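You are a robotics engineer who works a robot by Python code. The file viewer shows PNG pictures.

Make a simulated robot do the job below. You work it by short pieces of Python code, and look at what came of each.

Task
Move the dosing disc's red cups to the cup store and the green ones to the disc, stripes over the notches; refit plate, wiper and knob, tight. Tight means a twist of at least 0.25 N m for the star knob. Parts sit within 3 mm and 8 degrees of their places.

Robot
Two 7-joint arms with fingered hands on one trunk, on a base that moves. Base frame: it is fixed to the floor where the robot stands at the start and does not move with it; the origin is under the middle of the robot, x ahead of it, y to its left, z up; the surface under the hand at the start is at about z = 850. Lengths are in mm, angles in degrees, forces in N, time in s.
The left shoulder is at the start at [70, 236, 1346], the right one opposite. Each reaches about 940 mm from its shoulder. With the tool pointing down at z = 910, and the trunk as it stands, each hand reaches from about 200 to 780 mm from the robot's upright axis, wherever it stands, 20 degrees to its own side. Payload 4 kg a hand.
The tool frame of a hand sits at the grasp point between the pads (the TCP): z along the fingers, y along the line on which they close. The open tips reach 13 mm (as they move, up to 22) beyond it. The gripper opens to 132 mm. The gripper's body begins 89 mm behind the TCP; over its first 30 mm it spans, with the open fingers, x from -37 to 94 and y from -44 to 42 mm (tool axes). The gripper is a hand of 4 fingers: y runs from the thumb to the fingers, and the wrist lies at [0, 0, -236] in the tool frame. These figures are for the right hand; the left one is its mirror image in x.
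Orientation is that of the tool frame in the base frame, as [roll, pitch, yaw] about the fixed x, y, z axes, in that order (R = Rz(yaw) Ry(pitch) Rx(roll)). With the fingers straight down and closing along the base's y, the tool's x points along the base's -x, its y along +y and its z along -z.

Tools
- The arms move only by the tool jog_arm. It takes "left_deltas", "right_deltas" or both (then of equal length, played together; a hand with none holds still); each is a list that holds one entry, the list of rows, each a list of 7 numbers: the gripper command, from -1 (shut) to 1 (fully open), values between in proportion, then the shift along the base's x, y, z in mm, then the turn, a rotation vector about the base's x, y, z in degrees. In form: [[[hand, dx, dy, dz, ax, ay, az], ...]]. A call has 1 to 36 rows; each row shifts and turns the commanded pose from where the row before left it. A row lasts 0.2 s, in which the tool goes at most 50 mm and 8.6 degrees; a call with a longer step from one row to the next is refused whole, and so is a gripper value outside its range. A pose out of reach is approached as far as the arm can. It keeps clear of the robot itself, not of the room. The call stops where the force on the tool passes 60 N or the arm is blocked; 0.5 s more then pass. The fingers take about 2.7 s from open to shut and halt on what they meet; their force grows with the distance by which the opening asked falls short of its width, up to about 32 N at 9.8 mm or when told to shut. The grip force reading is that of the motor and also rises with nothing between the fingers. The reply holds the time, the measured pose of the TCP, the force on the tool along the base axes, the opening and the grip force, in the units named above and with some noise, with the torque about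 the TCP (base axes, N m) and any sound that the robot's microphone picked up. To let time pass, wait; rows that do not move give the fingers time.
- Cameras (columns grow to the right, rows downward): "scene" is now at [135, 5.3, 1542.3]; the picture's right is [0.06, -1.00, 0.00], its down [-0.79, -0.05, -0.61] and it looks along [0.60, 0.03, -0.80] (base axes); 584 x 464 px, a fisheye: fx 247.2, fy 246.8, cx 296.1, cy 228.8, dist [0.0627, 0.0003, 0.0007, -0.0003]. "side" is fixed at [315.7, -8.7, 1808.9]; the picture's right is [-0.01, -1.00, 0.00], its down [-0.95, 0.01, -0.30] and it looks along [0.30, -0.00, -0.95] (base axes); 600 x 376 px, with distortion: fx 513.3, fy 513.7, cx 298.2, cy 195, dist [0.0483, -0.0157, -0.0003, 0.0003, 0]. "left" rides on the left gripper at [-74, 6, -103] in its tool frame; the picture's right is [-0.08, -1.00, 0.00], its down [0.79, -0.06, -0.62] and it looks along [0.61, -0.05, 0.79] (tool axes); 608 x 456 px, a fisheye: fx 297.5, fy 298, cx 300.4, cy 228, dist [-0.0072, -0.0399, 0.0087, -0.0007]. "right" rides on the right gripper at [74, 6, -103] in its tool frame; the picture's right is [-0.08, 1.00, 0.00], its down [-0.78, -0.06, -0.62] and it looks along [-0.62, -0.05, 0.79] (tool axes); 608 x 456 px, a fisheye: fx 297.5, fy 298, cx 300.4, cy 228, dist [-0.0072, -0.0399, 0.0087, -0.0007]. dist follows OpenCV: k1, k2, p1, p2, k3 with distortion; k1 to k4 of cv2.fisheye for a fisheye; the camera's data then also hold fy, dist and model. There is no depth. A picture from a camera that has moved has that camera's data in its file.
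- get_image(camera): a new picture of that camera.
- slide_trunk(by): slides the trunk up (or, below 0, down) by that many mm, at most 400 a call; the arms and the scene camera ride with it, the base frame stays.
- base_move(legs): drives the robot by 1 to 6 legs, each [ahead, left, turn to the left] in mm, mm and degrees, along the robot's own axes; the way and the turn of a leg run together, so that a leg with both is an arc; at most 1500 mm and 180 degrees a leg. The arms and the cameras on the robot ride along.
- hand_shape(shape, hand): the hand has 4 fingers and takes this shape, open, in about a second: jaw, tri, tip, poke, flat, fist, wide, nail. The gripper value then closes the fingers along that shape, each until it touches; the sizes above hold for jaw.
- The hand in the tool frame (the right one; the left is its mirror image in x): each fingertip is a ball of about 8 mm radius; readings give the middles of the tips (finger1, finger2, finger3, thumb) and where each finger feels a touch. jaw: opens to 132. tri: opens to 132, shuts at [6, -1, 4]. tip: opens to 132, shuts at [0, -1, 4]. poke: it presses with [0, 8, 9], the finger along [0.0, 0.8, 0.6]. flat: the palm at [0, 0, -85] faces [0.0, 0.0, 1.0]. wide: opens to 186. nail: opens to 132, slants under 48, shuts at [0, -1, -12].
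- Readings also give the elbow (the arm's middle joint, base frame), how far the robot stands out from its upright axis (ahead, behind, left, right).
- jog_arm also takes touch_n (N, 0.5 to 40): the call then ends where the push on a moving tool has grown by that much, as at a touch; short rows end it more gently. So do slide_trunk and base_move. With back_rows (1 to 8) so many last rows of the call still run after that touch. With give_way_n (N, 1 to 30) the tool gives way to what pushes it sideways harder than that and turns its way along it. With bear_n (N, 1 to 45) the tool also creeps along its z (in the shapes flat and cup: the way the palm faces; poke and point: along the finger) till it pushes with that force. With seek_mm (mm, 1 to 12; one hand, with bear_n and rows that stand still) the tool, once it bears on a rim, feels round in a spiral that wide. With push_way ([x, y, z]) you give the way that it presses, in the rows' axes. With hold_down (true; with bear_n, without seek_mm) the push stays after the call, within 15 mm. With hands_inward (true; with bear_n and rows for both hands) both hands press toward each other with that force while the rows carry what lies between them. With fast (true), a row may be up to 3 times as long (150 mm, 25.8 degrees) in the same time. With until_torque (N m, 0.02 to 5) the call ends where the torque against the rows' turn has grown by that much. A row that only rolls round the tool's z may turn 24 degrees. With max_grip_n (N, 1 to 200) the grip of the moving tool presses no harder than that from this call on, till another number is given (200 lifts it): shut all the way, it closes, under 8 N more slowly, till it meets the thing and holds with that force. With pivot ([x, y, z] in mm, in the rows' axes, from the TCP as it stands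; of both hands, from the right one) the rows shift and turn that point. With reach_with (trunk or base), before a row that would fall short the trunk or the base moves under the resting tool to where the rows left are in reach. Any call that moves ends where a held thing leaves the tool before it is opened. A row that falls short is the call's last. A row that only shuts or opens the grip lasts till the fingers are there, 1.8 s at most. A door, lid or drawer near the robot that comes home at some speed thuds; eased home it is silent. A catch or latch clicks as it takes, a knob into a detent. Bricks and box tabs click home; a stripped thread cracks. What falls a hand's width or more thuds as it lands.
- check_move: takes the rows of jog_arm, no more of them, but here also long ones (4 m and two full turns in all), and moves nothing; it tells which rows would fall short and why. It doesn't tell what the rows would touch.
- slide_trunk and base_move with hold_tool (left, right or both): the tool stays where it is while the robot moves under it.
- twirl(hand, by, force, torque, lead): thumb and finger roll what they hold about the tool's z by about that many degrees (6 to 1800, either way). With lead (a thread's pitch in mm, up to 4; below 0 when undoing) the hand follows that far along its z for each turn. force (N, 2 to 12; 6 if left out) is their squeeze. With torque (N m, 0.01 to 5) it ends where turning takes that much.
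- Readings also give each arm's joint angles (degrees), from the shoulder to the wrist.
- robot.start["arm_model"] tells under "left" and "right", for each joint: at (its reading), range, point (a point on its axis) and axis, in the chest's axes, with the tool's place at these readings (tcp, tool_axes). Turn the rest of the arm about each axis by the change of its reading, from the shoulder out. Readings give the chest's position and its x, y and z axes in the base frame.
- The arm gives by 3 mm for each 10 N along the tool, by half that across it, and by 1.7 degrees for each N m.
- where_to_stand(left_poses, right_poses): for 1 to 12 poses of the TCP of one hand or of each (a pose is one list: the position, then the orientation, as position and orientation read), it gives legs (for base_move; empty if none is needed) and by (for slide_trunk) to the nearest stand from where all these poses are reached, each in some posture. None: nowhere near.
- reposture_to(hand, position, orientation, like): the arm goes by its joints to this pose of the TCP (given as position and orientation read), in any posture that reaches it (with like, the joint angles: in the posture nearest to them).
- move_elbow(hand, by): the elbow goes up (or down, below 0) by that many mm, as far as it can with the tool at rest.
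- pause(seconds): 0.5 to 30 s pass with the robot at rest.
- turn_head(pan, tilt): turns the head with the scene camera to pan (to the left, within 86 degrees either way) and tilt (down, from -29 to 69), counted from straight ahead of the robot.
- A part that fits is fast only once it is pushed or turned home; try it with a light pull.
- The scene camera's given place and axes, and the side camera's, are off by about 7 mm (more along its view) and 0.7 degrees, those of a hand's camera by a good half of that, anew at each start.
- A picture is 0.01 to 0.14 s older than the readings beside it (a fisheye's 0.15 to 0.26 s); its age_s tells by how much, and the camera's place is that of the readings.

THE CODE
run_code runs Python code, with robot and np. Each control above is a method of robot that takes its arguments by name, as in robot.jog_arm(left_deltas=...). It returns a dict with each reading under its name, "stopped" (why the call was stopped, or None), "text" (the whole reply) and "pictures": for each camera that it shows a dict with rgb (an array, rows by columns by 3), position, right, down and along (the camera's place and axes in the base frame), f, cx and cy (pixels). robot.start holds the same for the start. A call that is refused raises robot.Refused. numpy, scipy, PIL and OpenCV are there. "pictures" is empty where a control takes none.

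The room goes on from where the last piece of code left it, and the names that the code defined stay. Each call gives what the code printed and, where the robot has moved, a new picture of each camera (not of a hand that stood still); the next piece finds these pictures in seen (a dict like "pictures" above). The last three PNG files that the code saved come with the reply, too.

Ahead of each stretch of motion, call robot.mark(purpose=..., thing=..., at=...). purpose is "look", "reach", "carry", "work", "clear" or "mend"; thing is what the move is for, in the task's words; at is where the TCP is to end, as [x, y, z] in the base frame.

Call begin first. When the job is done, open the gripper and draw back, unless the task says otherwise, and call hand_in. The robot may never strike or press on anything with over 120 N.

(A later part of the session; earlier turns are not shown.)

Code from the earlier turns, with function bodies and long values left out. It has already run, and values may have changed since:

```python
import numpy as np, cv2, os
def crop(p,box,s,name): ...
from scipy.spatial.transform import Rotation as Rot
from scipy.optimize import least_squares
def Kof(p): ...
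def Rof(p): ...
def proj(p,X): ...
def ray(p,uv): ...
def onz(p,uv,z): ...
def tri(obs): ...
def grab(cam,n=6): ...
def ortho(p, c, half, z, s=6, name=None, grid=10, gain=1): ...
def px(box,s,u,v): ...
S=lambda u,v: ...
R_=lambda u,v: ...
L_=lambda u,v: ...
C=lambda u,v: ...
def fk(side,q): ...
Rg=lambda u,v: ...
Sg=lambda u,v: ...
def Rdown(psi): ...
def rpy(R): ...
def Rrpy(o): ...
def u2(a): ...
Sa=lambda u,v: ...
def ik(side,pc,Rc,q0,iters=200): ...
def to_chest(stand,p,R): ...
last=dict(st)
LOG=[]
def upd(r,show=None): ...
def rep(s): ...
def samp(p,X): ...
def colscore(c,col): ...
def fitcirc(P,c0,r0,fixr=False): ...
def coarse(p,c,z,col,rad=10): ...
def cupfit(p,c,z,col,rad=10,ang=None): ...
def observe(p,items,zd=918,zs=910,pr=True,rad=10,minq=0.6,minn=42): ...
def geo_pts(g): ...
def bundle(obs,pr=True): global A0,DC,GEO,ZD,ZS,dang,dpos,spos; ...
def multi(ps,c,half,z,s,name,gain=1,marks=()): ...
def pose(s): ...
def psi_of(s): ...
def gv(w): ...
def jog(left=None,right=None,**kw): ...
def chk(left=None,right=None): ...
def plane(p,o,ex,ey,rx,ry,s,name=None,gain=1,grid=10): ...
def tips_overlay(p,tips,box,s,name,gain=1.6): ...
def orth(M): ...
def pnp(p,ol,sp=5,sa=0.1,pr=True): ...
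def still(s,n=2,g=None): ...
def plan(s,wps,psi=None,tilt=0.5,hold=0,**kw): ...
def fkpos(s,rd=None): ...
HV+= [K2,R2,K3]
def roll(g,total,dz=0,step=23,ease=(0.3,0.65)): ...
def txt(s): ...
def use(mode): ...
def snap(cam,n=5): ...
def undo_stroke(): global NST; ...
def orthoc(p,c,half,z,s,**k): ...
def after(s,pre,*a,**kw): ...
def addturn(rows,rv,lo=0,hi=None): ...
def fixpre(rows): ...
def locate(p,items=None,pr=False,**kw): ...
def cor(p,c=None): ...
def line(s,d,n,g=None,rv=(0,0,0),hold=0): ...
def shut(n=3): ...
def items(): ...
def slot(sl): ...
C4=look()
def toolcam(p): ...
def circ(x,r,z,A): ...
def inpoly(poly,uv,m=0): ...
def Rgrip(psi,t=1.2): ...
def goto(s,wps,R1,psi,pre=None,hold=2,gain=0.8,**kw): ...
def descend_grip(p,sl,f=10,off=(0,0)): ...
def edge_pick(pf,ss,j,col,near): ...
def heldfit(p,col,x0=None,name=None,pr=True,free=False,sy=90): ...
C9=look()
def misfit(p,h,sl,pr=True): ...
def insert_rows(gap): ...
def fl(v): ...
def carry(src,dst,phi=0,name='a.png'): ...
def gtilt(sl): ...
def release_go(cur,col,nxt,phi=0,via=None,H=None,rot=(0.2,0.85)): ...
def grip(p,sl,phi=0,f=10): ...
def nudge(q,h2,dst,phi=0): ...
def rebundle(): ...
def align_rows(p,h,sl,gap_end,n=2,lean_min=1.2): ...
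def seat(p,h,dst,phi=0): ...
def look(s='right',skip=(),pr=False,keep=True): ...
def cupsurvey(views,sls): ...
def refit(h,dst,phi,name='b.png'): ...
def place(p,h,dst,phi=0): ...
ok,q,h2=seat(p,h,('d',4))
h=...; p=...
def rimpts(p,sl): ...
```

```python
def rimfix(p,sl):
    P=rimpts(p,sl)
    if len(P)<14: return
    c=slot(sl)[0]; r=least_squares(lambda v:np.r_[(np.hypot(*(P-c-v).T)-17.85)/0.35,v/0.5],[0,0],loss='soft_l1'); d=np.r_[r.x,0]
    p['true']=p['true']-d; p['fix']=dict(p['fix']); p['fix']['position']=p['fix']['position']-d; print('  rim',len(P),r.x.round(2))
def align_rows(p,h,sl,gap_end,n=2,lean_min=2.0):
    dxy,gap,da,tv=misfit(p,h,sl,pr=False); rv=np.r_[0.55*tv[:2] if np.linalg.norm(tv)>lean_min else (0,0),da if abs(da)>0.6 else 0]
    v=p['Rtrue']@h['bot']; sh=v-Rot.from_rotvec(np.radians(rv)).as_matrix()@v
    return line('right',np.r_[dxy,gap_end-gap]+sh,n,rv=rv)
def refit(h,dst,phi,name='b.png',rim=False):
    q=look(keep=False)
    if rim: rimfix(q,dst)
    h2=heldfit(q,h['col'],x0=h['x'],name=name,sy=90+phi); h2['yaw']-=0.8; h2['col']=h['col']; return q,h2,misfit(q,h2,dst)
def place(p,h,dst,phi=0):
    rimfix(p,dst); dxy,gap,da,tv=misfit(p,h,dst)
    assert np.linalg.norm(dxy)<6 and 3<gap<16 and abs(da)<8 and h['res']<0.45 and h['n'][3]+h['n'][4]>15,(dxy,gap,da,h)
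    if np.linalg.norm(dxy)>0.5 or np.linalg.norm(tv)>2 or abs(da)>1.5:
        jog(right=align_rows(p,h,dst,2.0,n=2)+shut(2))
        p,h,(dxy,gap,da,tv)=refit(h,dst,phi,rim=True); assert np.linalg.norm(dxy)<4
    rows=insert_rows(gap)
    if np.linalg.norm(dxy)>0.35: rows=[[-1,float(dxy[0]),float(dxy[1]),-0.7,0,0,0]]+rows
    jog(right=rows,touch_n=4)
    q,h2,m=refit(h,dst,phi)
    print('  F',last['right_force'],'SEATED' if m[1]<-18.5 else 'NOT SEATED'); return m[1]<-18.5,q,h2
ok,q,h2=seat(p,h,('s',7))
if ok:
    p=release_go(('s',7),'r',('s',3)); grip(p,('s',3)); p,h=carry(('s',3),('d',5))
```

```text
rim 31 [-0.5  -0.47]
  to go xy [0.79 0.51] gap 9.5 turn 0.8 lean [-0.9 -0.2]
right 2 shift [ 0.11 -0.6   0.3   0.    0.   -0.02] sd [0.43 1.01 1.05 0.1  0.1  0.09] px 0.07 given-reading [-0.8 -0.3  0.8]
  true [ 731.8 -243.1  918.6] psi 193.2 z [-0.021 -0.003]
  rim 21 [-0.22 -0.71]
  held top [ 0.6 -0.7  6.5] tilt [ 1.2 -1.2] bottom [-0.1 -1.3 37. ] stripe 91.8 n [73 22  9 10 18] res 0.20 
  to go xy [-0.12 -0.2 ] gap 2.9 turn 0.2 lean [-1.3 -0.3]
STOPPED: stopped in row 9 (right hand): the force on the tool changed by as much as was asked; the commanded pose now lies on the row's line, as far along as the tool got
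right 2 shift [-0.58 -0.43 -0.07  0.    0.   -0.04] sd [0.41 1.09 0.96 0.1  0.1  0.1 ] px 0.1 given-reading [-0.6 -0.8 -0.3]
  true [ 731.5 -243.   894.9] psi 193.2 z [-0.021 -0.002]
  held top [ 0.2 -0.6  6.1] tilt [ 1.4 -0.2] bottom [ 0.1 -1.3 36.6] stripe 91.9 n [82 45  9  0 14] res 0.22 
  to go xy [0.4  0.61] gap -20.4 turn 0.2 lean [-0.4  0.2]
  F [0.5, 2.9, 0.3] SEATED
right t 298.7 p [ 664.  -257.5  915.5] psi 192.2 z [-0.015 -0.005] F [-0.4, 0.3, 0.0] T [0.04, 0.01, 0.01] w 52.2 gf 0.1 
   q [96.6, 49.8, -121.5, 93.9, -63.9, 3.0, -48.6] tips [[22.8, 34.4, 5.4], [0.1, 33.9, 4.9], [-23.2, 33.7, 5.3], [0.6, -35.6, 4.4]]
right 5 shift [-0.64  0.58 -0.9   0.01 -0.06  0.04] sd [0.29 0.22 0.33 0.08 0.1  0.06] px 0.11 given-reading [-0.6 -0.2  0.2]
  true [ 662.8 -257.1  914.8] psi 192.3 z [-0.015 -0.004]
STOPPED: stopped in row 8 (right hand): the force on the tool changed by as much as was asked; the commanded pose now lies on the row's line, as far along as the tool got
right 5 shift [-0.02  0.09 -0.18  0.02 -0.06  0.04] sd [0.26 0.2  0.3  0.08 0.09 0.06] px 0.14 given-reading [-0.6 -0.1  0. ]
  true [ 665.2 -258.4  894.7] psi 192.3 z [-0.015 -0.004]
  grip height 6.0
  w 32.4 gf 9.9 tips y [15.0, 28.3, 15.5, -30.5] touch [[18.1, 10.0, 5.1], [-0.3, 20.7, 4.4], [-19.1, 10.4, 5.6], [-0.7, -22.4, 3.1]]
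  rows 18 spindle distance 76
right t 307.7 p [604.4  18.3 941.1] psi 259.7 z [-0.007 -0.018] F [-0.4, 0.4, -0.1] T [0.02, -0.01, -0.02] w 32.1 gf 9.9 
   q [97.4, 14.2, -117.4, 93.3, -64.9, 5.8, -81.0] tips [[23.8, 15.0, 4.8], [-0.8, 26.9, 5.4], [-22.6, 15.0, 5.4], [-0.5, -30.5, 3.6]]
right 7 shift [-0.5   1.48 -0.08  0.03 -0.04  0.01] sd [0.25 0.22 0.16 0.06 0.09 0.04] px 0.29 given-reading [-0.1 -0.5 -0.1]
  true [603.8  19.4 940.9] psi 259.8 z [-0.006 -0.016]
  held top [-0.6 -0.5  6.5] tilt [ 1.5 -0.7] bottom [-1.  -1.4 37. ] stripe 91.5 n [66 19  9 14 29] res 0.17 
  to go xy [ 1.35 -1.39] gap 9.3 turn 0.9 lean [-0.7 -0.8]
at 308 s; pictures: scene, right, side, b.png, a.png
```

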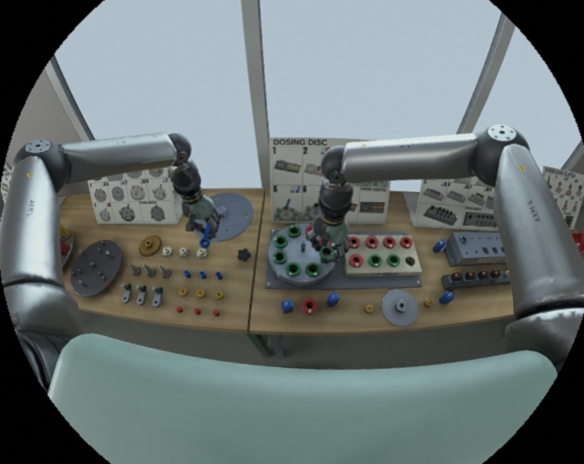

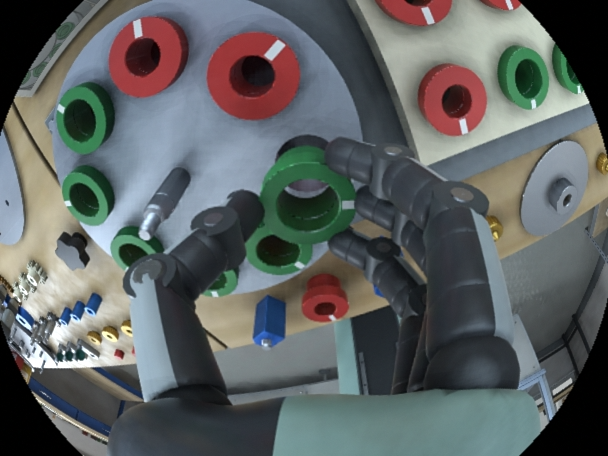

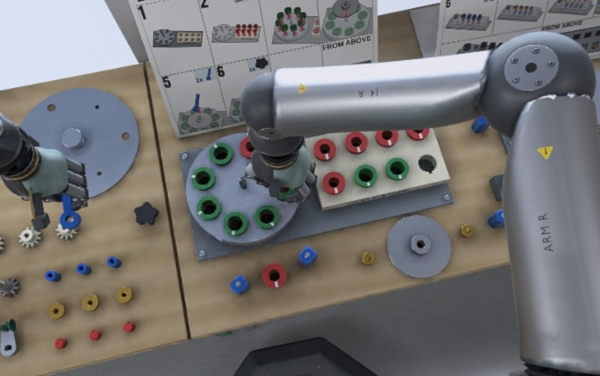

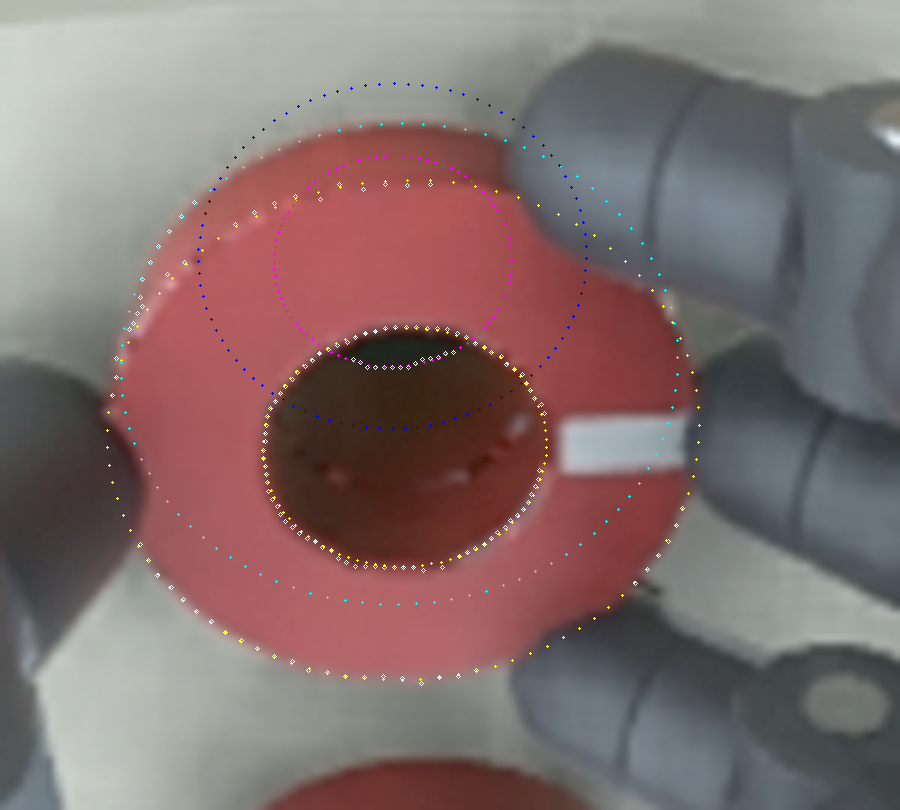

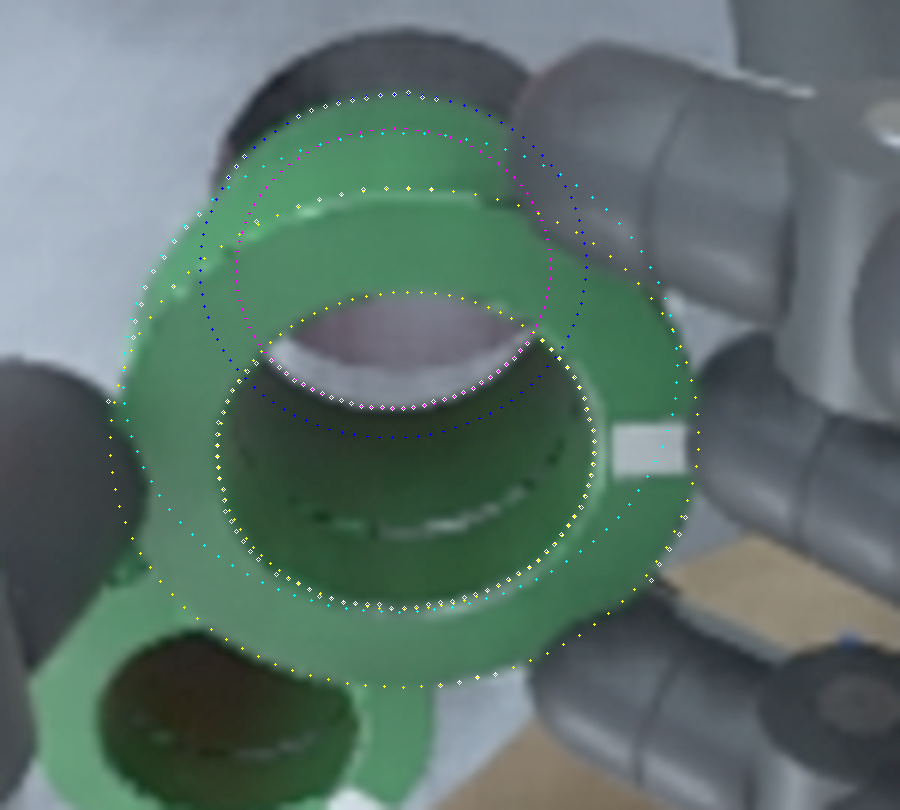

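```python
ok,q,h2=seat(p,h,('d',5))
if ok:
    p=release_go(('d',5),'g',('d',6)); grip(p,('d',6)); p,h=carry(('d',6),('s',3))
L1=snap('left'); crop(L1,(220,20,420,320),3,'c.png'); rep('left')
```

```text
rim 31 [ 0.31 -0.14]
  to go xy [ 1.67 -1.53] gap 9.3 turn 0.9 lean [-0.7 -0.8]
right 7 shift [-0.04  1.41  1.06 -0.03  0.   -0.1 ] sd [0.23 0.21 0.16 0.06 0.09 0.04] px 0.28 given-reading [-0.9 -0.7  0.2]
  true [606.1  17.4 933.4] psi 260.6 z [-0.006 -0.024]
  rim 17 [ 0.45 -0.14]
  held top [-0.4 -0.6  6. ] tilt [ 1.5 -0.5] bottom [-0.6 -1.4 36.5] stripe 91.3 n [73 25  7 17 28] res 0.22 
  to go xy [-0.82  0.81] gap 2.3 turn -0.2 lean [-0.2 -0.6]
STOPPED: stopped in row 10 (right hand): the force on the tool changed by as much as was asked; the commanded pose now lies on the row's line, as far along as the tool got
right 7 shift [ 0.8   0.04  0.02  0.02  0.02 -0.06] sd [0.19 0.16 0.13 0.06 0.08 0.04] px 0.28 given-reading [-0.5  0.6 -0. ]
  true [604.8  18.7 910.9] psi 260.6 z [-0.005 -0.022]
  held top [-0.6 -0.6  6.2] tilt [ 1.  -0.4] bottom [-0.8 -1.1 36.7] stripe 91.4 n [88 46  9  0 14] res 0.20 
  to go xy [ 0.23 -0.21] gap -20.5 turn -0.2 lean [ 0.2 -0.6]
  F [0.2, 0.1, 0.9] SEATED
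right t 315.4 p [662.4  33.3 932.3] psi 304.7 z [ 0.009 -0.019] F [0.0, 0.4, -0.3] T [0.02, -0.01, 0.01] w 52.6 gf 0.0 
   q [99.7, 6.6, -126.6, 79.5, -57.5, 14.7, -130.5] tips [[22.9, 34.4, 5.8], [0.1, 34.2, 5.0], [-22.8, 34.1, 5.2], [-0.2, -35.7, 4.1]]
right 6 shift [ 0.15  0.14 -0.55 -0.07  0.    0.09] sd [0.21 0.27 0.23 0.08 0.09 0.06] px 0.21 given-reading [-0.6  0.3 -0.4]
  true [662.   33.5 931.4] psi 304.8 z [ 0.01  -0.021]
STOPPED: stopped in row 8 (right hand): the force on the tool changed by as much as was asked; the commanded pose now lies on the row's line, as far along as the tool got
right 6 shift [ 0.12  0.71  0.37  0.   -0.04  0.  ] sd [0.18 0.21 0.19 0.07 0.08 0.05] px 0.19 given-reading [-1.1 -0.7 -0. ]
  true [660.8  30.9 910.9] psi 304.8 z [ 0.009 -0.02 ]
  grip height 6.2
  w 31.2 gf 6.6 tips y [15.2, 27.8, 12.8, -31.1] touch [[18.8, 10.6, 4.9], [2.6, 20.0, 4.9], [-16.7, 8.6, 4.0], [2.2, -24.4, 3.6]]
  rows 23 spindle distance 77
right t 326.0 p [ 664.3 -256.9  925.3] psi 192.3 z [-0.02  -0.008] F [-0.1, 0.1, -0.7] T [-0.02, -0.02, -0.03] w 31.2 gf 6.7 
   q [97.1, 50.1, -120.4, 94.0, -65.7, 3.3, -49.0] tips [[23.0, 15.2, 4.5], [-0.1, 27.8, 5.1], [-22.9, 12.8, 4.6], [0.1, -31.1, 4.6]]
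right 3 shift [ 0.03 -0.55 -0.05 -0.05 -0.04  0.13] sd [0.44 0.32 0.51 0.1  0.1  0.1 ] px 0.11 given-reading [-0.2 -0.1 -0.5]
  true [ 664.1 -257.7  924.6] psi 192.5 z [-0.019 -0.008]
  held top [ 1.2 -1.3  6.9] tilt [0.8 0.7] bottom [ 1.5 -1.8 37.4] stripe 91.2 n [77 28 10 18 15] res 0.24 
  to go xy [-1.38  1.74] gap 8.6 turn 0.3 lean [ 0.9 -0.1]
left t 326.0 p [589.9 398.4 943.7] psi 281.8 z [-0.003  0.005] F [-0.3, 0.2, -0.9] T [-0.02, -0.01, -0.06] w 9.3 gf 19.8 
   q [102.7, 41.2, -127.5, 88.3, -61.4, 10.1, 48.3] tips [[-22.8, 14.3, 5.1], [0.6, 12.3, 4.7], [23.4, 11.5, 4.3], [-0.1, -14.5, 3.7]]
at 326 s; pictures: scene, right, side, b.png, a.png, c.png
```

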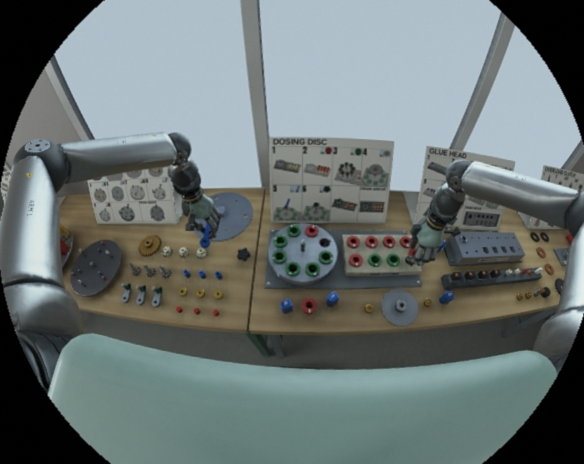

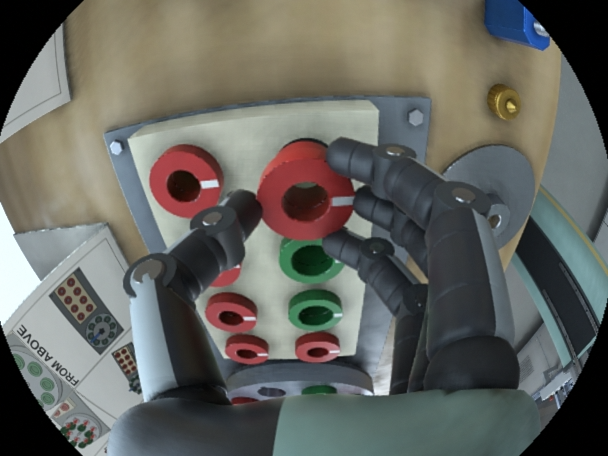

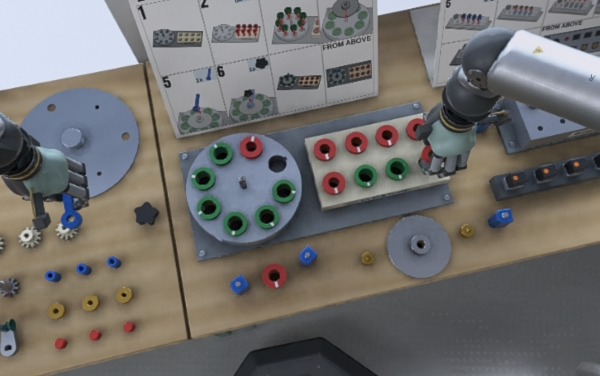

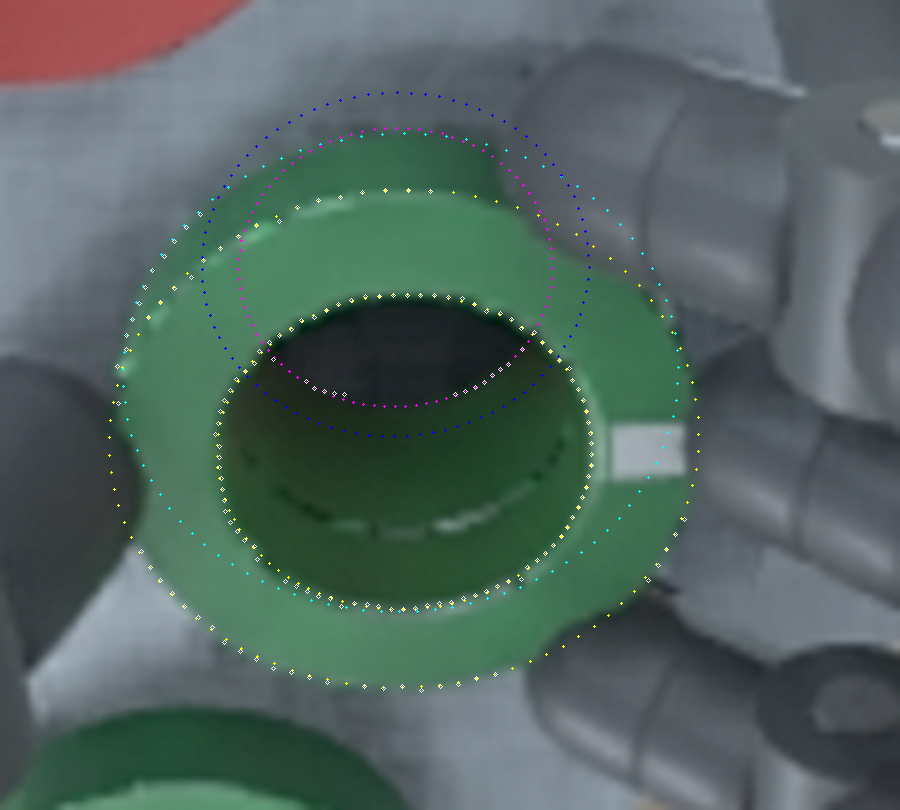

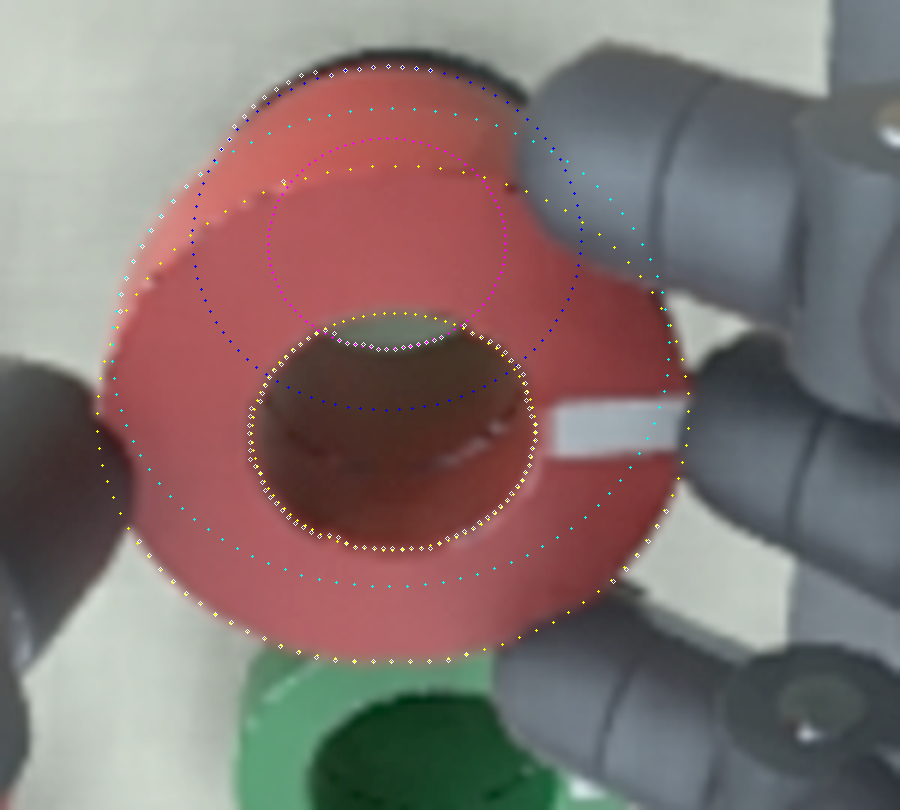

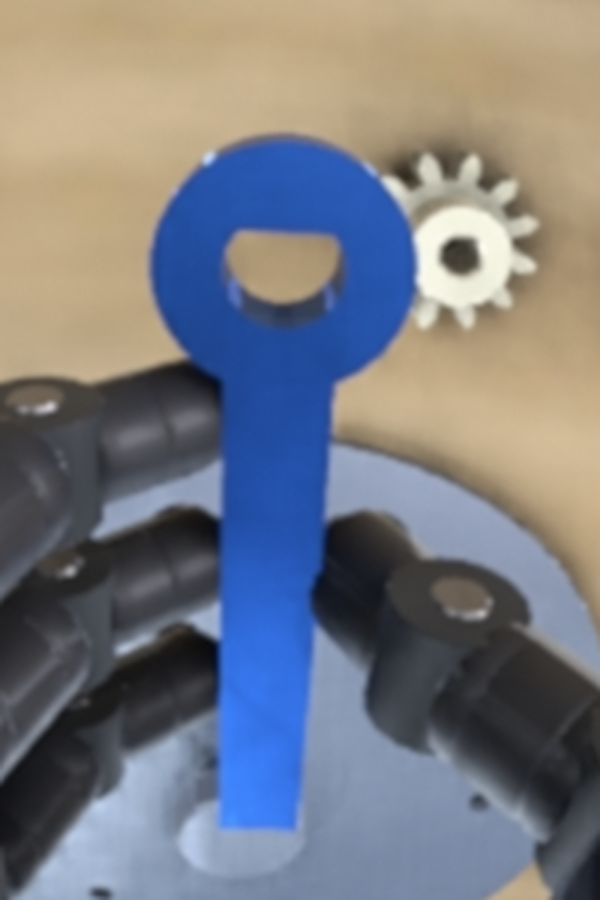

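```python
ok,q,h2=seat(p,h,('s',3))
if ok:
    p=release_go(('s',3),'r',('s',2)); grip(p,('s',2)); p,h=carry(('s',2),('d',6))
```

```text
rim 19 [-0.08  0.2 ]
  to go xy [-1.46  1.95] gap 8.6 turn 0.3 lean [ 0.9 -0.1]
right 3 shift [-0.29  0.68  0.47 -0.02 -0.03  0.07] sd [0.39 0.29 0.45 0.09 0.1  0.08] px 0.08 given-reading [-1.3 -0.4  0.2]
  true [ 662.7 -255.7  918.4] psi 192.5 z [-0.019 -0.007]
  rim 23 [-0.06  0.11]
  held top [ 1.4 -1.3  6.6] tilt [0.8 0.5] bottom [ 1.6 -1.7 37.1] stripe 91.3 n [74 29  8 13 16] res 0.21 
  to go xy [-0.01 -0.08] gap 2.6 turn 0.3 lean [ 0.7 -0.2]
STOPPED: stopped in row 9 (right hand): the force on the tool changed by as much as was asked; the commanded pose now lies on the row's line, as far along as the tool got
right 3 shift [ 0.04  1.28 -0.83 -0.04 -0.07  0.12] sd [0.38 0.27 0.34 0.09 0.1  0.1 ] px 0.13 given-reading [-0.7 -0.5 -0.2]
  true [ 662.5 -255.1  894.6] psi 192.5 z [-0.017 -0.007]
  held top [ 1.7 -1.1  6.2] tilt [ 0.5 -0.4] bottom [ 1.5 -1.4 36.7] stripe 91.0 n [87 40 10  0 15] res 0.25 
  to go xy [ 0.51 -0.78] gap -20.7 turn 0.1 lean [-0.1 -0.6]
  F [-0.2, -0.8, -0.2] SEATED
right t 332.8 p [ 650.5 -196.4  918.3] psi 192.3 z [-0.02  -0.008] F [0.7, 0.4, -0.5] T [-0.04, -0.01, 0.03] w 52.1 gf 0.0 
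   q [94.0, 44.2, -116.8, 96.4, -66.6, 0.9, -40.8] tips [[23.5, 34.1, 4.4], [-0.5, 34.4, 5.1], [-23.1, 34.0, 5.3], [0.5, -36.3, 4.6]]
right 7 shift [-0.31  0.22 -0.06 -0.01 -0.01  0.09] sd [0.24 0.2  0.25 0.07 0.09 0.05] px 0.31 given-reading [-0.3 -0.3 -0.6]
  true [ 649.8 -196.5  917.6] psi 192.5 z [-0.02  -0.008]
STOPPED: stopped in row 8 (right hand): the force on the tool changed by as much as was asked; the commanded pose now lies on the row's line, as far along as the tool got
right 7 shift [ 0.52 -0.19 -1.2  -0.03  0.01  0.1 ] sd [0.2  0.18 0.2  0.07 0.08 0.04] px 0.36 given-reading [ 0.  -0.7 -0.7]
  true [ 652.1 -197.4  894.5] psi 192.5 z [-0.018 -0.007]
  grip height 5.9
  w 31.5 gf 7.1 tips y [16.1, 28.4, 15.8, -29.4] touch [[17.9, 11.3, 4.8], [-0.9, 23.1, 5.4], [-18.9, 12.0, 5.3], [-0.9, -21.2, 3.7]]
  rows 23 spindle distance 76
right t 342.6 p [661.   31.8 941.4] psi 305.0 z [ 0.007 -0.019] F [-0.2, -0.4, 1.0] T [0.01, -0.02, 0.01] w 31.5 gf 7.2 
   q [99.0, 8.5, -122.9, 80.1, -61.0, 13.3, -132.4] tips [[22.8, 15.0, 4.7], [0.5, 28.4, 5.1], [-23.4, 16.7, 5.1], [0.2, -29.4, 4.3]]
right 6 shift [ 0.37  1.66 -0.44  0.06  0.02 -0.04] sd [0.23 0.25 0.23 0.07 0.09 0.05] px 0.27 given-reading [-0.5 -0.6 -0.7]
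  true [660.8  33.  940.2] psi 304.9 z [ 0.006 -0.018]
  held top [-0.9  0.1  7.9] tilt [ 0.1 -0.6] bottom [-1.2  0.1 38.4] stripe 92.1 n [60 21  9 15 28] res 0.23 
  to go xy [ 1.16 -0.2 ] gap 7.2 turn 1.2 lean [ 1.3 -0.2]
at 343 s; pictures: scene, right, side, b.png, a.png
```

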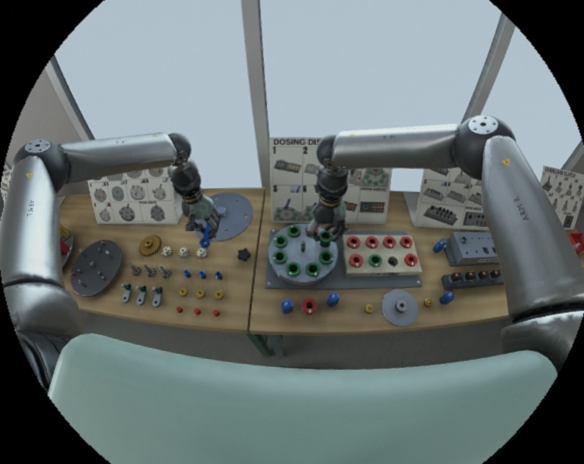

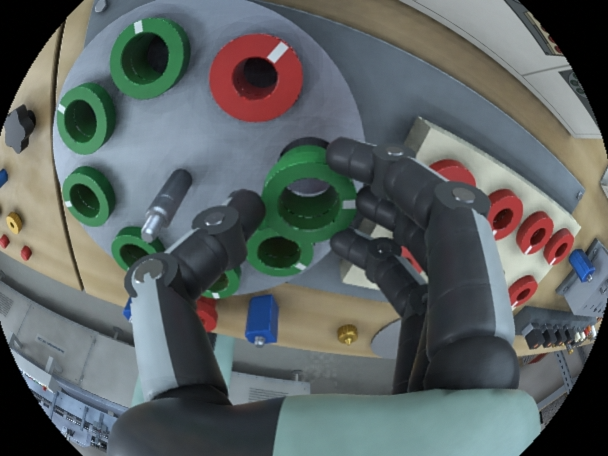

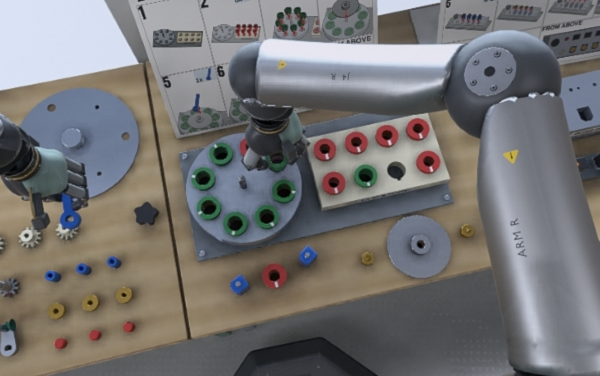

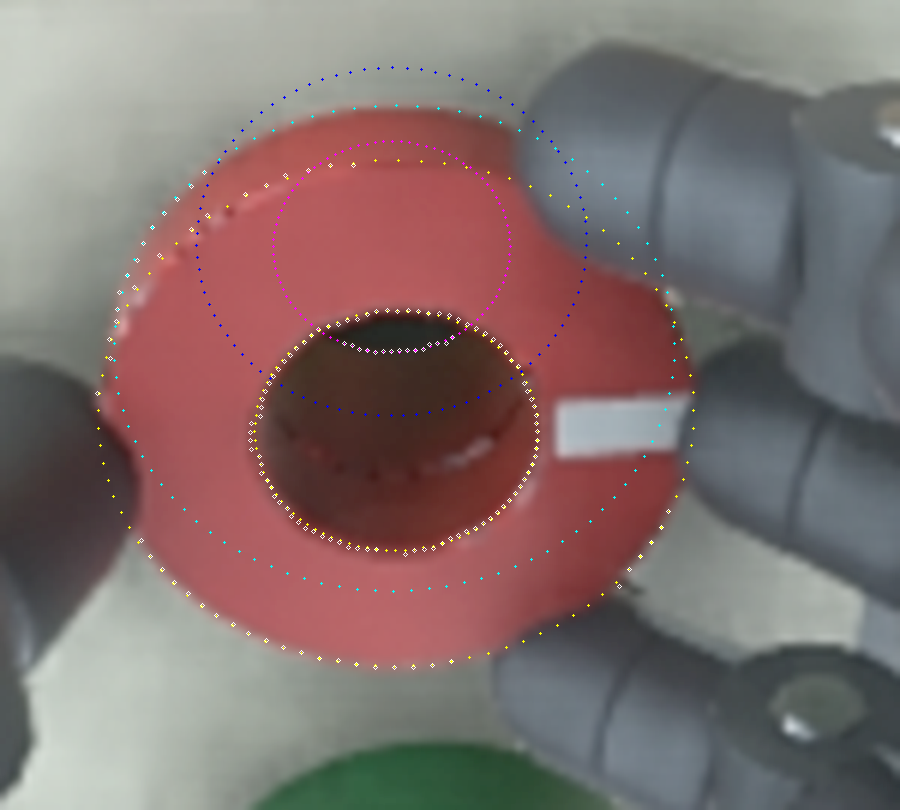

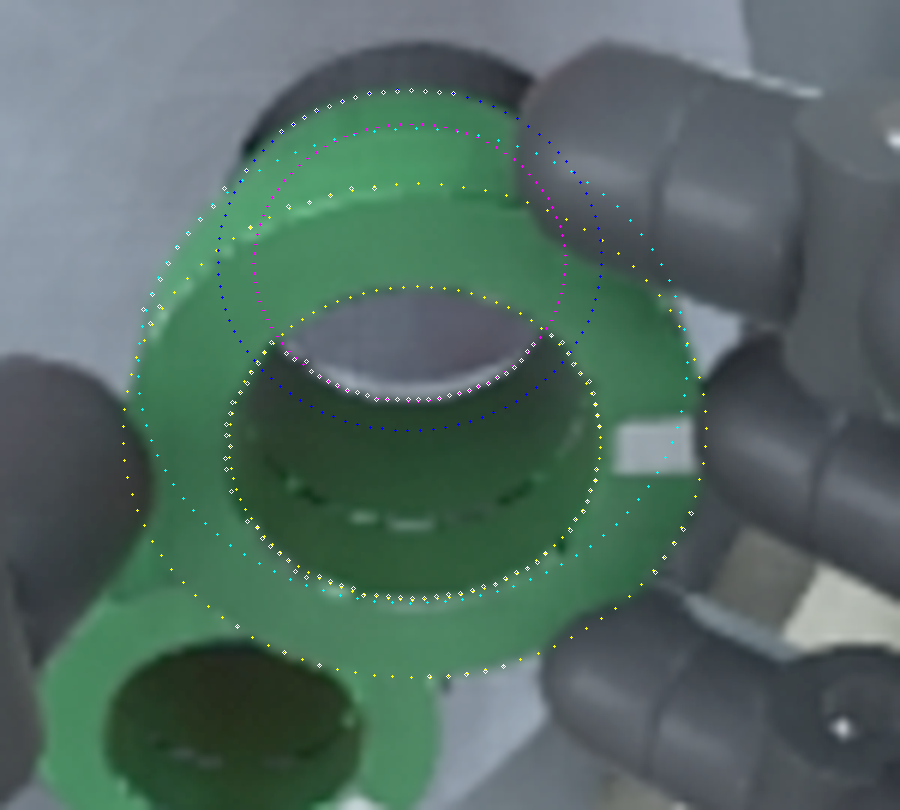

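```python
ok,q,h2=seat(p,h,('d',6))
if ok:
    p=release_go(('d',6),'g',('d',7),phi=-20); grip(p,('d',7),phi=-20); p,h=carry(('d',7),('s',2),phi=-20)
```

```text
rim 26 [0.27 0.03]
  to go xy [ 1.42 -0.17] gap 7.2 turn 1.2 lean [ 1.3 -0.2]
right 5 shift [ 0.26  0.29 -0.31 -0.02 -0.   -0.1 ] sd [0.25 0.27 0.26 0.08 0.09 0.07] px 0.23 given-reading [-0.7  0.1  0. ]
  true [662.4  31.3 935.1] psi 306.2 z [ 0.004 -0.022]
  rim 20 [ 0.51 -0.03]
  held top [-0.9  0.1  7.8] tilt [ 0.1 -0.4] bottom [-1.1  0.  38.3] stripe 92.1 n [61 24  9 16 28] res 0.22 
  to go xy [-0.04  1.51] gap 2.2 turn 0.0 lean [ 1.3 -0.2]
STOPPED: stopped in row 10 (right hand): the force on the tool changed by as much as was asked; the commanded pose now lies on the row's line, as far along as the tool got
right 6 shift [ 0.89  0.27 -0.2   0.05  0.02 -0.07] sd [0.17 0.19 0.2  0.06 0.08 0.05] px 0.24 given-reading [-1.  -1.2  0.5]
  true [662.2  32.5 911.5] psi 306.2 z [ 0.004 -0.02 ]
  held top [-1.   0.3  6.9] tilt [0.6 0.5] bottom [-0.8 -0.  37.4] stripe 91.8 n [80 48  8  0 19] res 0.23 
  to go xy [-0.55  0.06] gap -20.5 turn -0.4 lean [0.4 0.2]
  F [-1.1, -0.8, 1.3] SEATED
right t 349.5 p [691.7  80.1 929.9] psi 329.5 z [ 0.019 -0.009] F [0.0, 0.0, 0.1] T [-0.01, -0.03, -0.01] w 53.1 gf 0.0 
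   q [98.0, -2.7, -129.6, 64.9, -56.0, 22.0, -157.5] tips [[22.8, 34.2, 4.8], [-0.3, 34.3, 5.3], [-23.5, 34.1, 4.8], [-0.4, -36.1, 4.6]]
right 6 shift [ 0.03 -0.23  1.19 -0.06  0.04 -0.01] sd [0.21 0.24 0.26 0.08 0.09 0.06] px 0.29 given-reading [-0.8 -0.  -0.2]
  true [690.8  79.7 931. ] psi 329.6 z [ 0.017 -0.011]
STOPPED: stopped in row 8 (right hand): the force on the tool changed by as much as was asked; the commanded pose now lies on the row's line, as far along as the tool got
right 7 shift [-0.93  0.75 -0.14 -0.06 -0.01  0.03] sd [0.17 0.18 0.21 0.06 0.08 0.05] px 0.27 given-reading [-0.9 -0.8 -0.5]
  true [694.4  81.9 910.9] psi 329.5 z [ 0.017 -0.009]
  grip height 6.3
  w 29.9 gf 9.9 tips y [10.2, 27.3, 18.2, -31.2] touch [[17.6, 7.3, 6.8], [-1.2, 19.0, 5.3], [-17.3, 14.9, 4.4], [-0.2, -23.9, 4.4]]
  rows 29 spindle distance 79
right t 361.2 p [ 650.2 -196.   922.9] psi 172.1 z [-0.023  0.009] F [1.4, -0.5, -0.4] T [0.02, 0.01, 0.03] w 30.0 gf 6.3 
   q [94.1, 45.0, -115.8, 96.8, -67.2, 1.4, -20.8] tips [[23.4, 9.0, 6.3], [0.1, 26.0, 5.0], [-23.9, 17.6, 5.1], [0.3, -30.0, 3.4]]
right 5 shift [ 0.7  -0.26 -0.62 -0.03 -0.05  0.08] sd [0.28 0.28 0.35 0.09 0.1  0.06] px 0.32 given-reading [-1.5 -0.2 -0.3]
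  true [ 649.3 -196.5  921.9] psi 172.2 z [-0.023  0.007]
  held top [-2.6 -0.8  6.6] tilt [ 1.6 -0.6] bottom [-3.  -1.6 37.1] stripe 71.6 n [72 31  7 15 15] res 0.22 
  to go xy [ 0.27 -3.33] gap 6.2 turn 1.0 lean [-0.8  0.3]
at 361 s; pictures: scene, right, side, b.png, a.png
```

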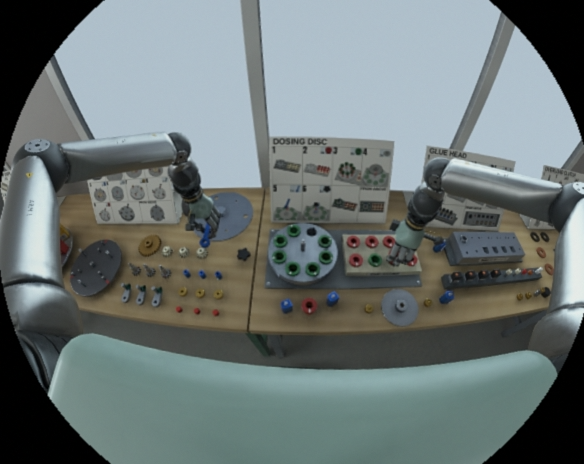

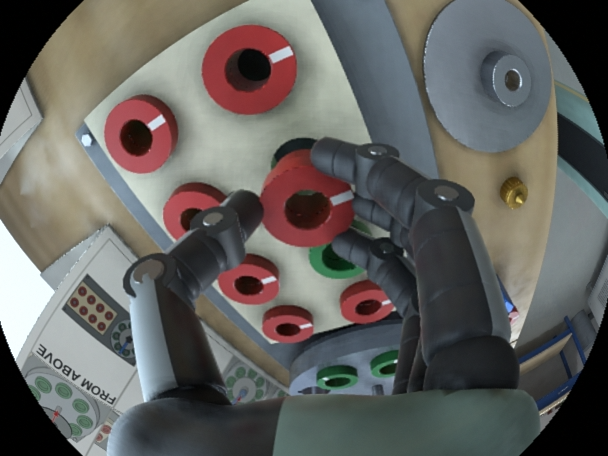

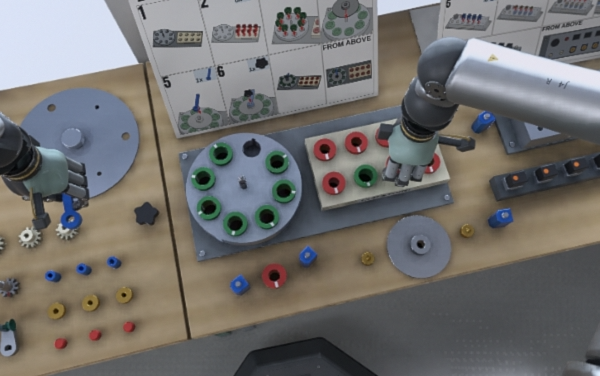

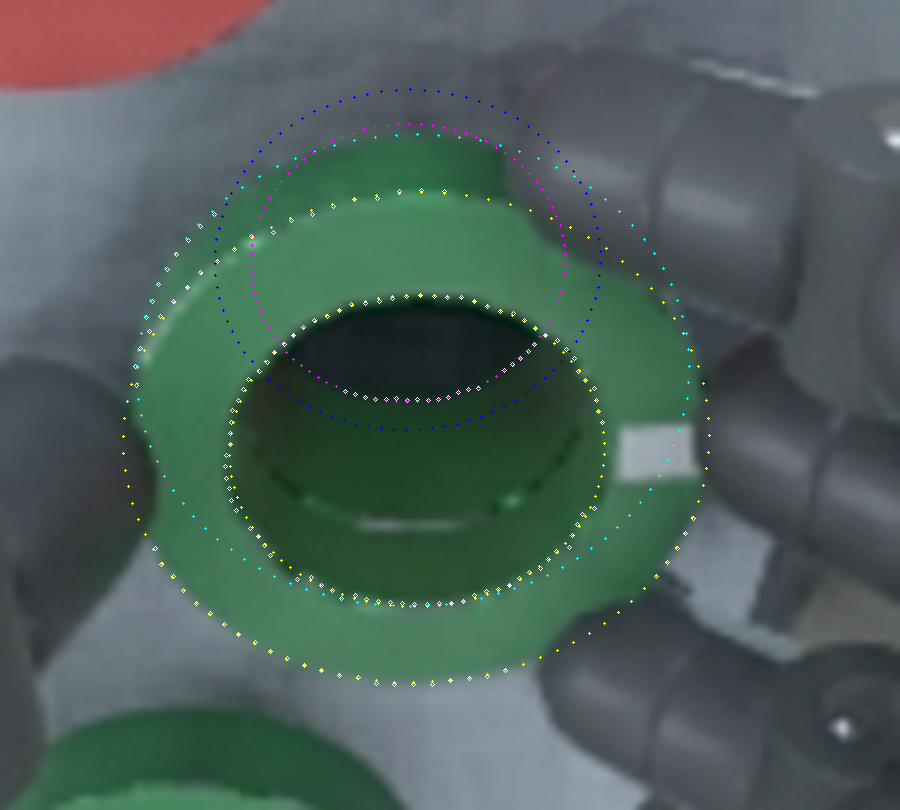

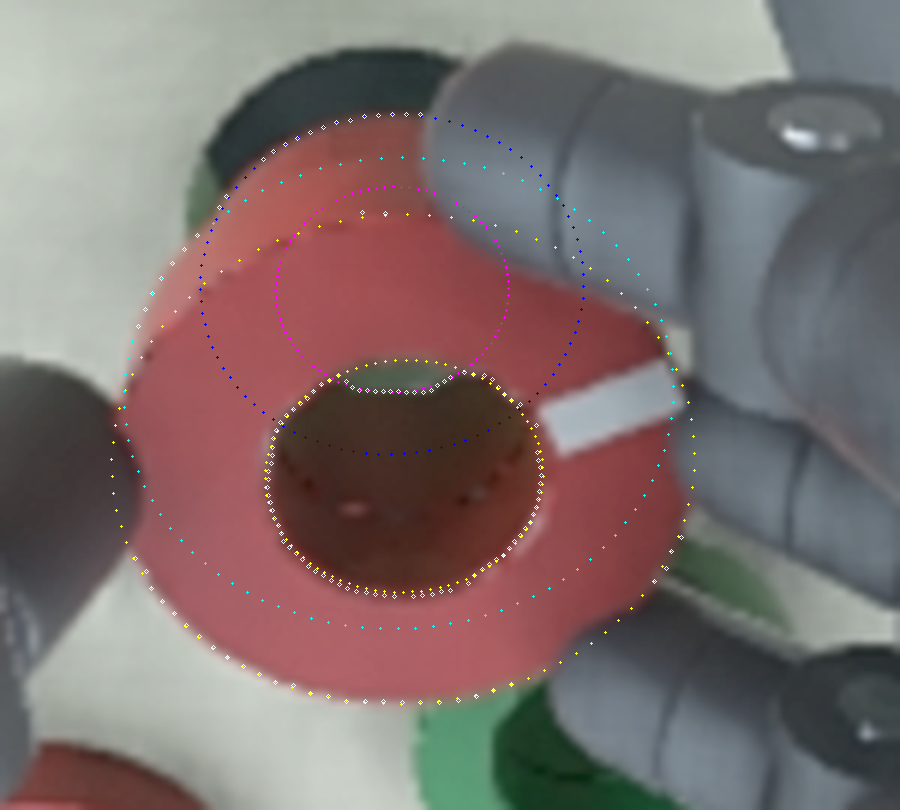

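```python
ok,q,h2=seat(p,h,('s',2),phi=-20)
if ok:
    p=release_go(('s',2),'r',('s',1),phi=-20); grip(p,('s',1),phi=-20); p,h=carry(('s',1),('d',7),phi=-20)
```

```text
rim 29 [-0.19 -0.28]
  to go xy [ 0.08 -3.61] gap 6.2 turn 1.0 lean [-0.8  0.3]
right 5 shift [-1.17 -0.19  0.52  0.01 -0.03  0.06] sd [0.27 0.26 0.36 0.09 0.09 0.05] px 0.3 given-reading [-0.8 -0.8 -0. ]
  true [ 649.2 -199.9  918.1] psi 173.1 z [-0.026  0.004]
  rim 20 [-0.1 -0.2]
  held top [-2.6 -0.8  6.5] tilt [ 1.3 -0.6] bottom [-2.9 -1.5 37. ] stripe 71.4 n [78 31  7 14 14] res 0.20 
  to go xy [ 0.59 -0.  ] gap 2.5 turn -0.2 lean [-0.6 -0.1]
STOPPED: stopped in row 5 (right hand): the force on the tool changed by as much as was asked; the commanded pose now lies on the row's line, as far along as the tool got
right 5 shift [ 0.43 -0.17 -0.38  0.01 -0.03 -0.01] sd [0.25 0.24 0.33 0.08 0.09 0.05] px 0.28 given-reading [-0.4 -0.1  0.2]
  true [ 649.9 -200.   912.1] psi 173.1 z [-0.024  0.004]
  held top [-2.4 -4.2 11.7] tilt [-7.8 -2.3] bottom [-3.6 -0.  41.9] stripe 74.3 n [73 26 11  0 12] res 0.19 
  to go xy [ 1.38 -0.63] gap -8.5 turn 2.4 lean [-3.5 -8.8]
  F [-1.7, 0.7, 2.8] NOT SEATED
STOPPED: stopped in row 2 (right hand): the held thing left the tool; the commanded pose is now the measured one
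right 5 shift [ 0.28  0.3  -0.26  0.01 -0.06 -0.01] sd [0.26 0.27 0.34 0.08 0.1  0.05] px 0.34 given-reading [-1.8 -0.3  0.5]
  true [ 647.9 -199.5  912.1] psi 174.7 z [-0.029  0.007]
  held top [-1.3 -5.6 11.7] tilt [-2.4  1. ] bottom [-0.8 -4.4 42.2] stripe 73.8 n [56 22  1  0  8] res 0.19 
  to go xy [-0.39  1.95] gap -8.8 turn 0.7 lean [ 0.3 -4.1]
  F [-2.6, 1.1, 1.7] NOT SEATED
at 366 s; pictures: scene, right, side, b.png
```

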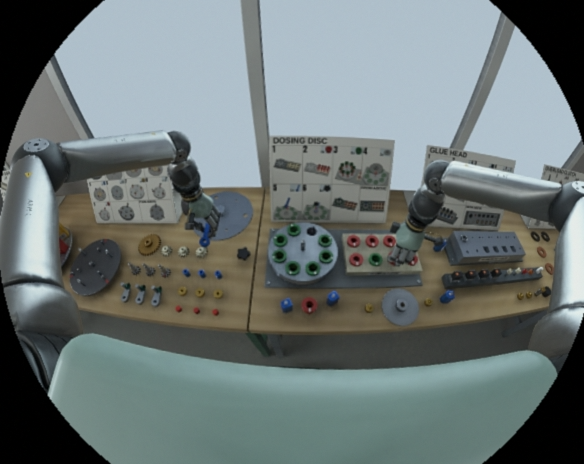

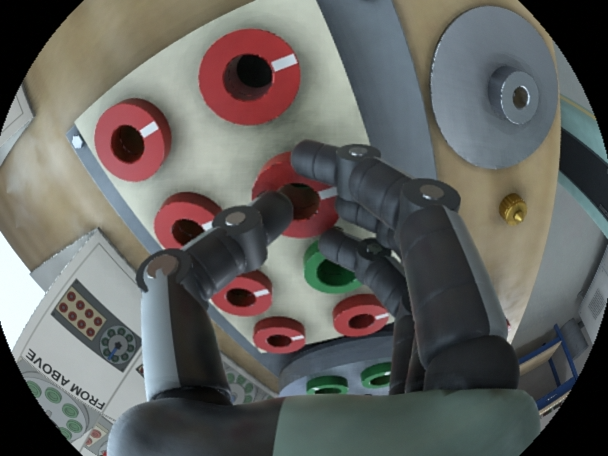

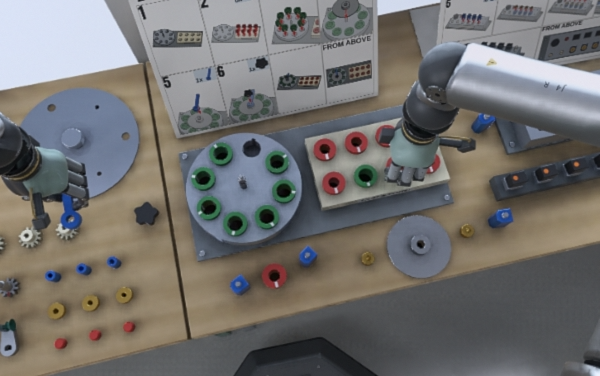

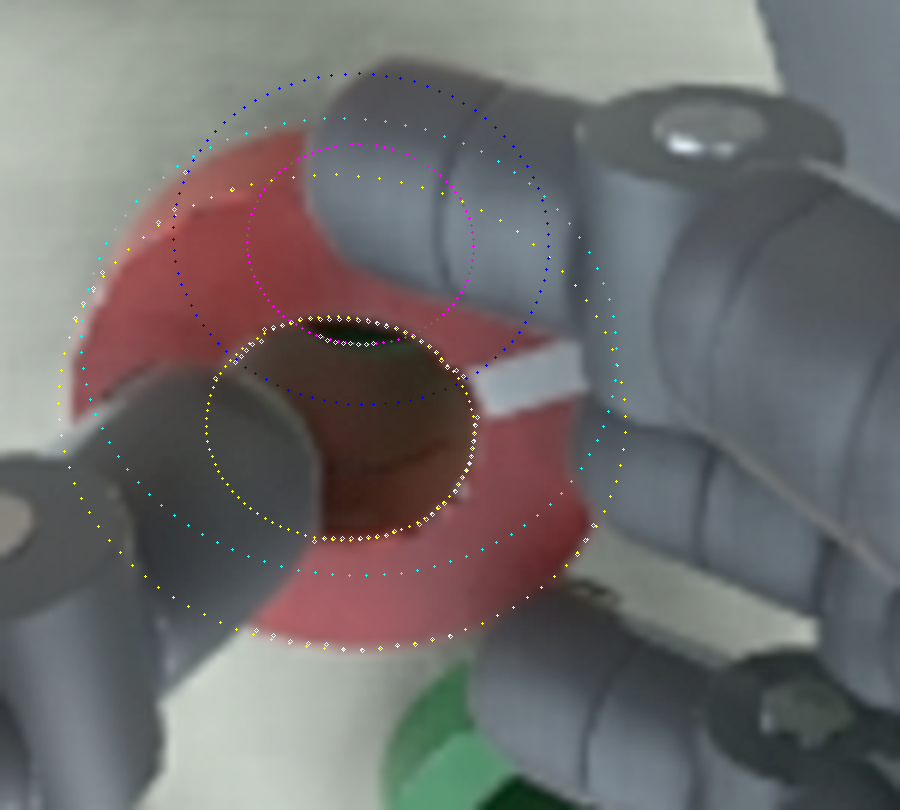

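```python
rep('right'); txt('right'); print(LOG[-2]['right_fingertips'],LOG[-2].get('right_touch'),LOG[-2]['right_grip_force'])
M0=look(keep=False); crop(M0,(220,120,420,290),6,'a.png'); crop(snap('scene',8),(375,225,430,280),14,'c.png');
```

```text
right t 364.6 p [ 649.3 -199.5  911.9] psi 174.6 z [-0.031  0.006] F [-2.6, 1.1, 1.7] T [0.01, 0.02, 0.01] w 17.8 gf 9.9 
   q [94.7, 44.8, -118.2, 96.5, -65.3, 2.2, -23.5] tips [[23.1, 1.1, 3.9], [0.1, 19.3, 5.2], [-23.0, 11.6, 3.9], [0.1, -16.5, 1.0]]
   right_touch: [[18.3, -1.3, 12.9], [0.9, 15.6, 10.2], [-18.0, 10.1, 11.9], -]
   right joints allow a turn about the tool's z of: [200.0, -150.0]
   stopped in row 2 (right hand): the held thing left the tool; the commanded pose is now the measured one
[[22.6, 3.6, 3.6], [0.2, 21.1, 4.9], [-23.5, 11.4, 3.8], [0.1, -21.9, 2.4]] [[17.5, 1.3, 12.6], [-1.0, 16.9, 10.0], [-17.5, 10.1, 13.1], [-2.3, -25.1, 13.6]] 7.0
right 5 shift [ 0.23  0.3  -0.2   0.01 -0.06 -0.01] sd [0.26 0.28 0.34 0.08 0.1  0.05] px 0.35 given-reading [-1.8 -0.3  0.4]
  true [ 647.9 -199.5  912.2] psi 174.7 z [-0.029  0.007]
at 372 s; pictures: a.png, c.png
```

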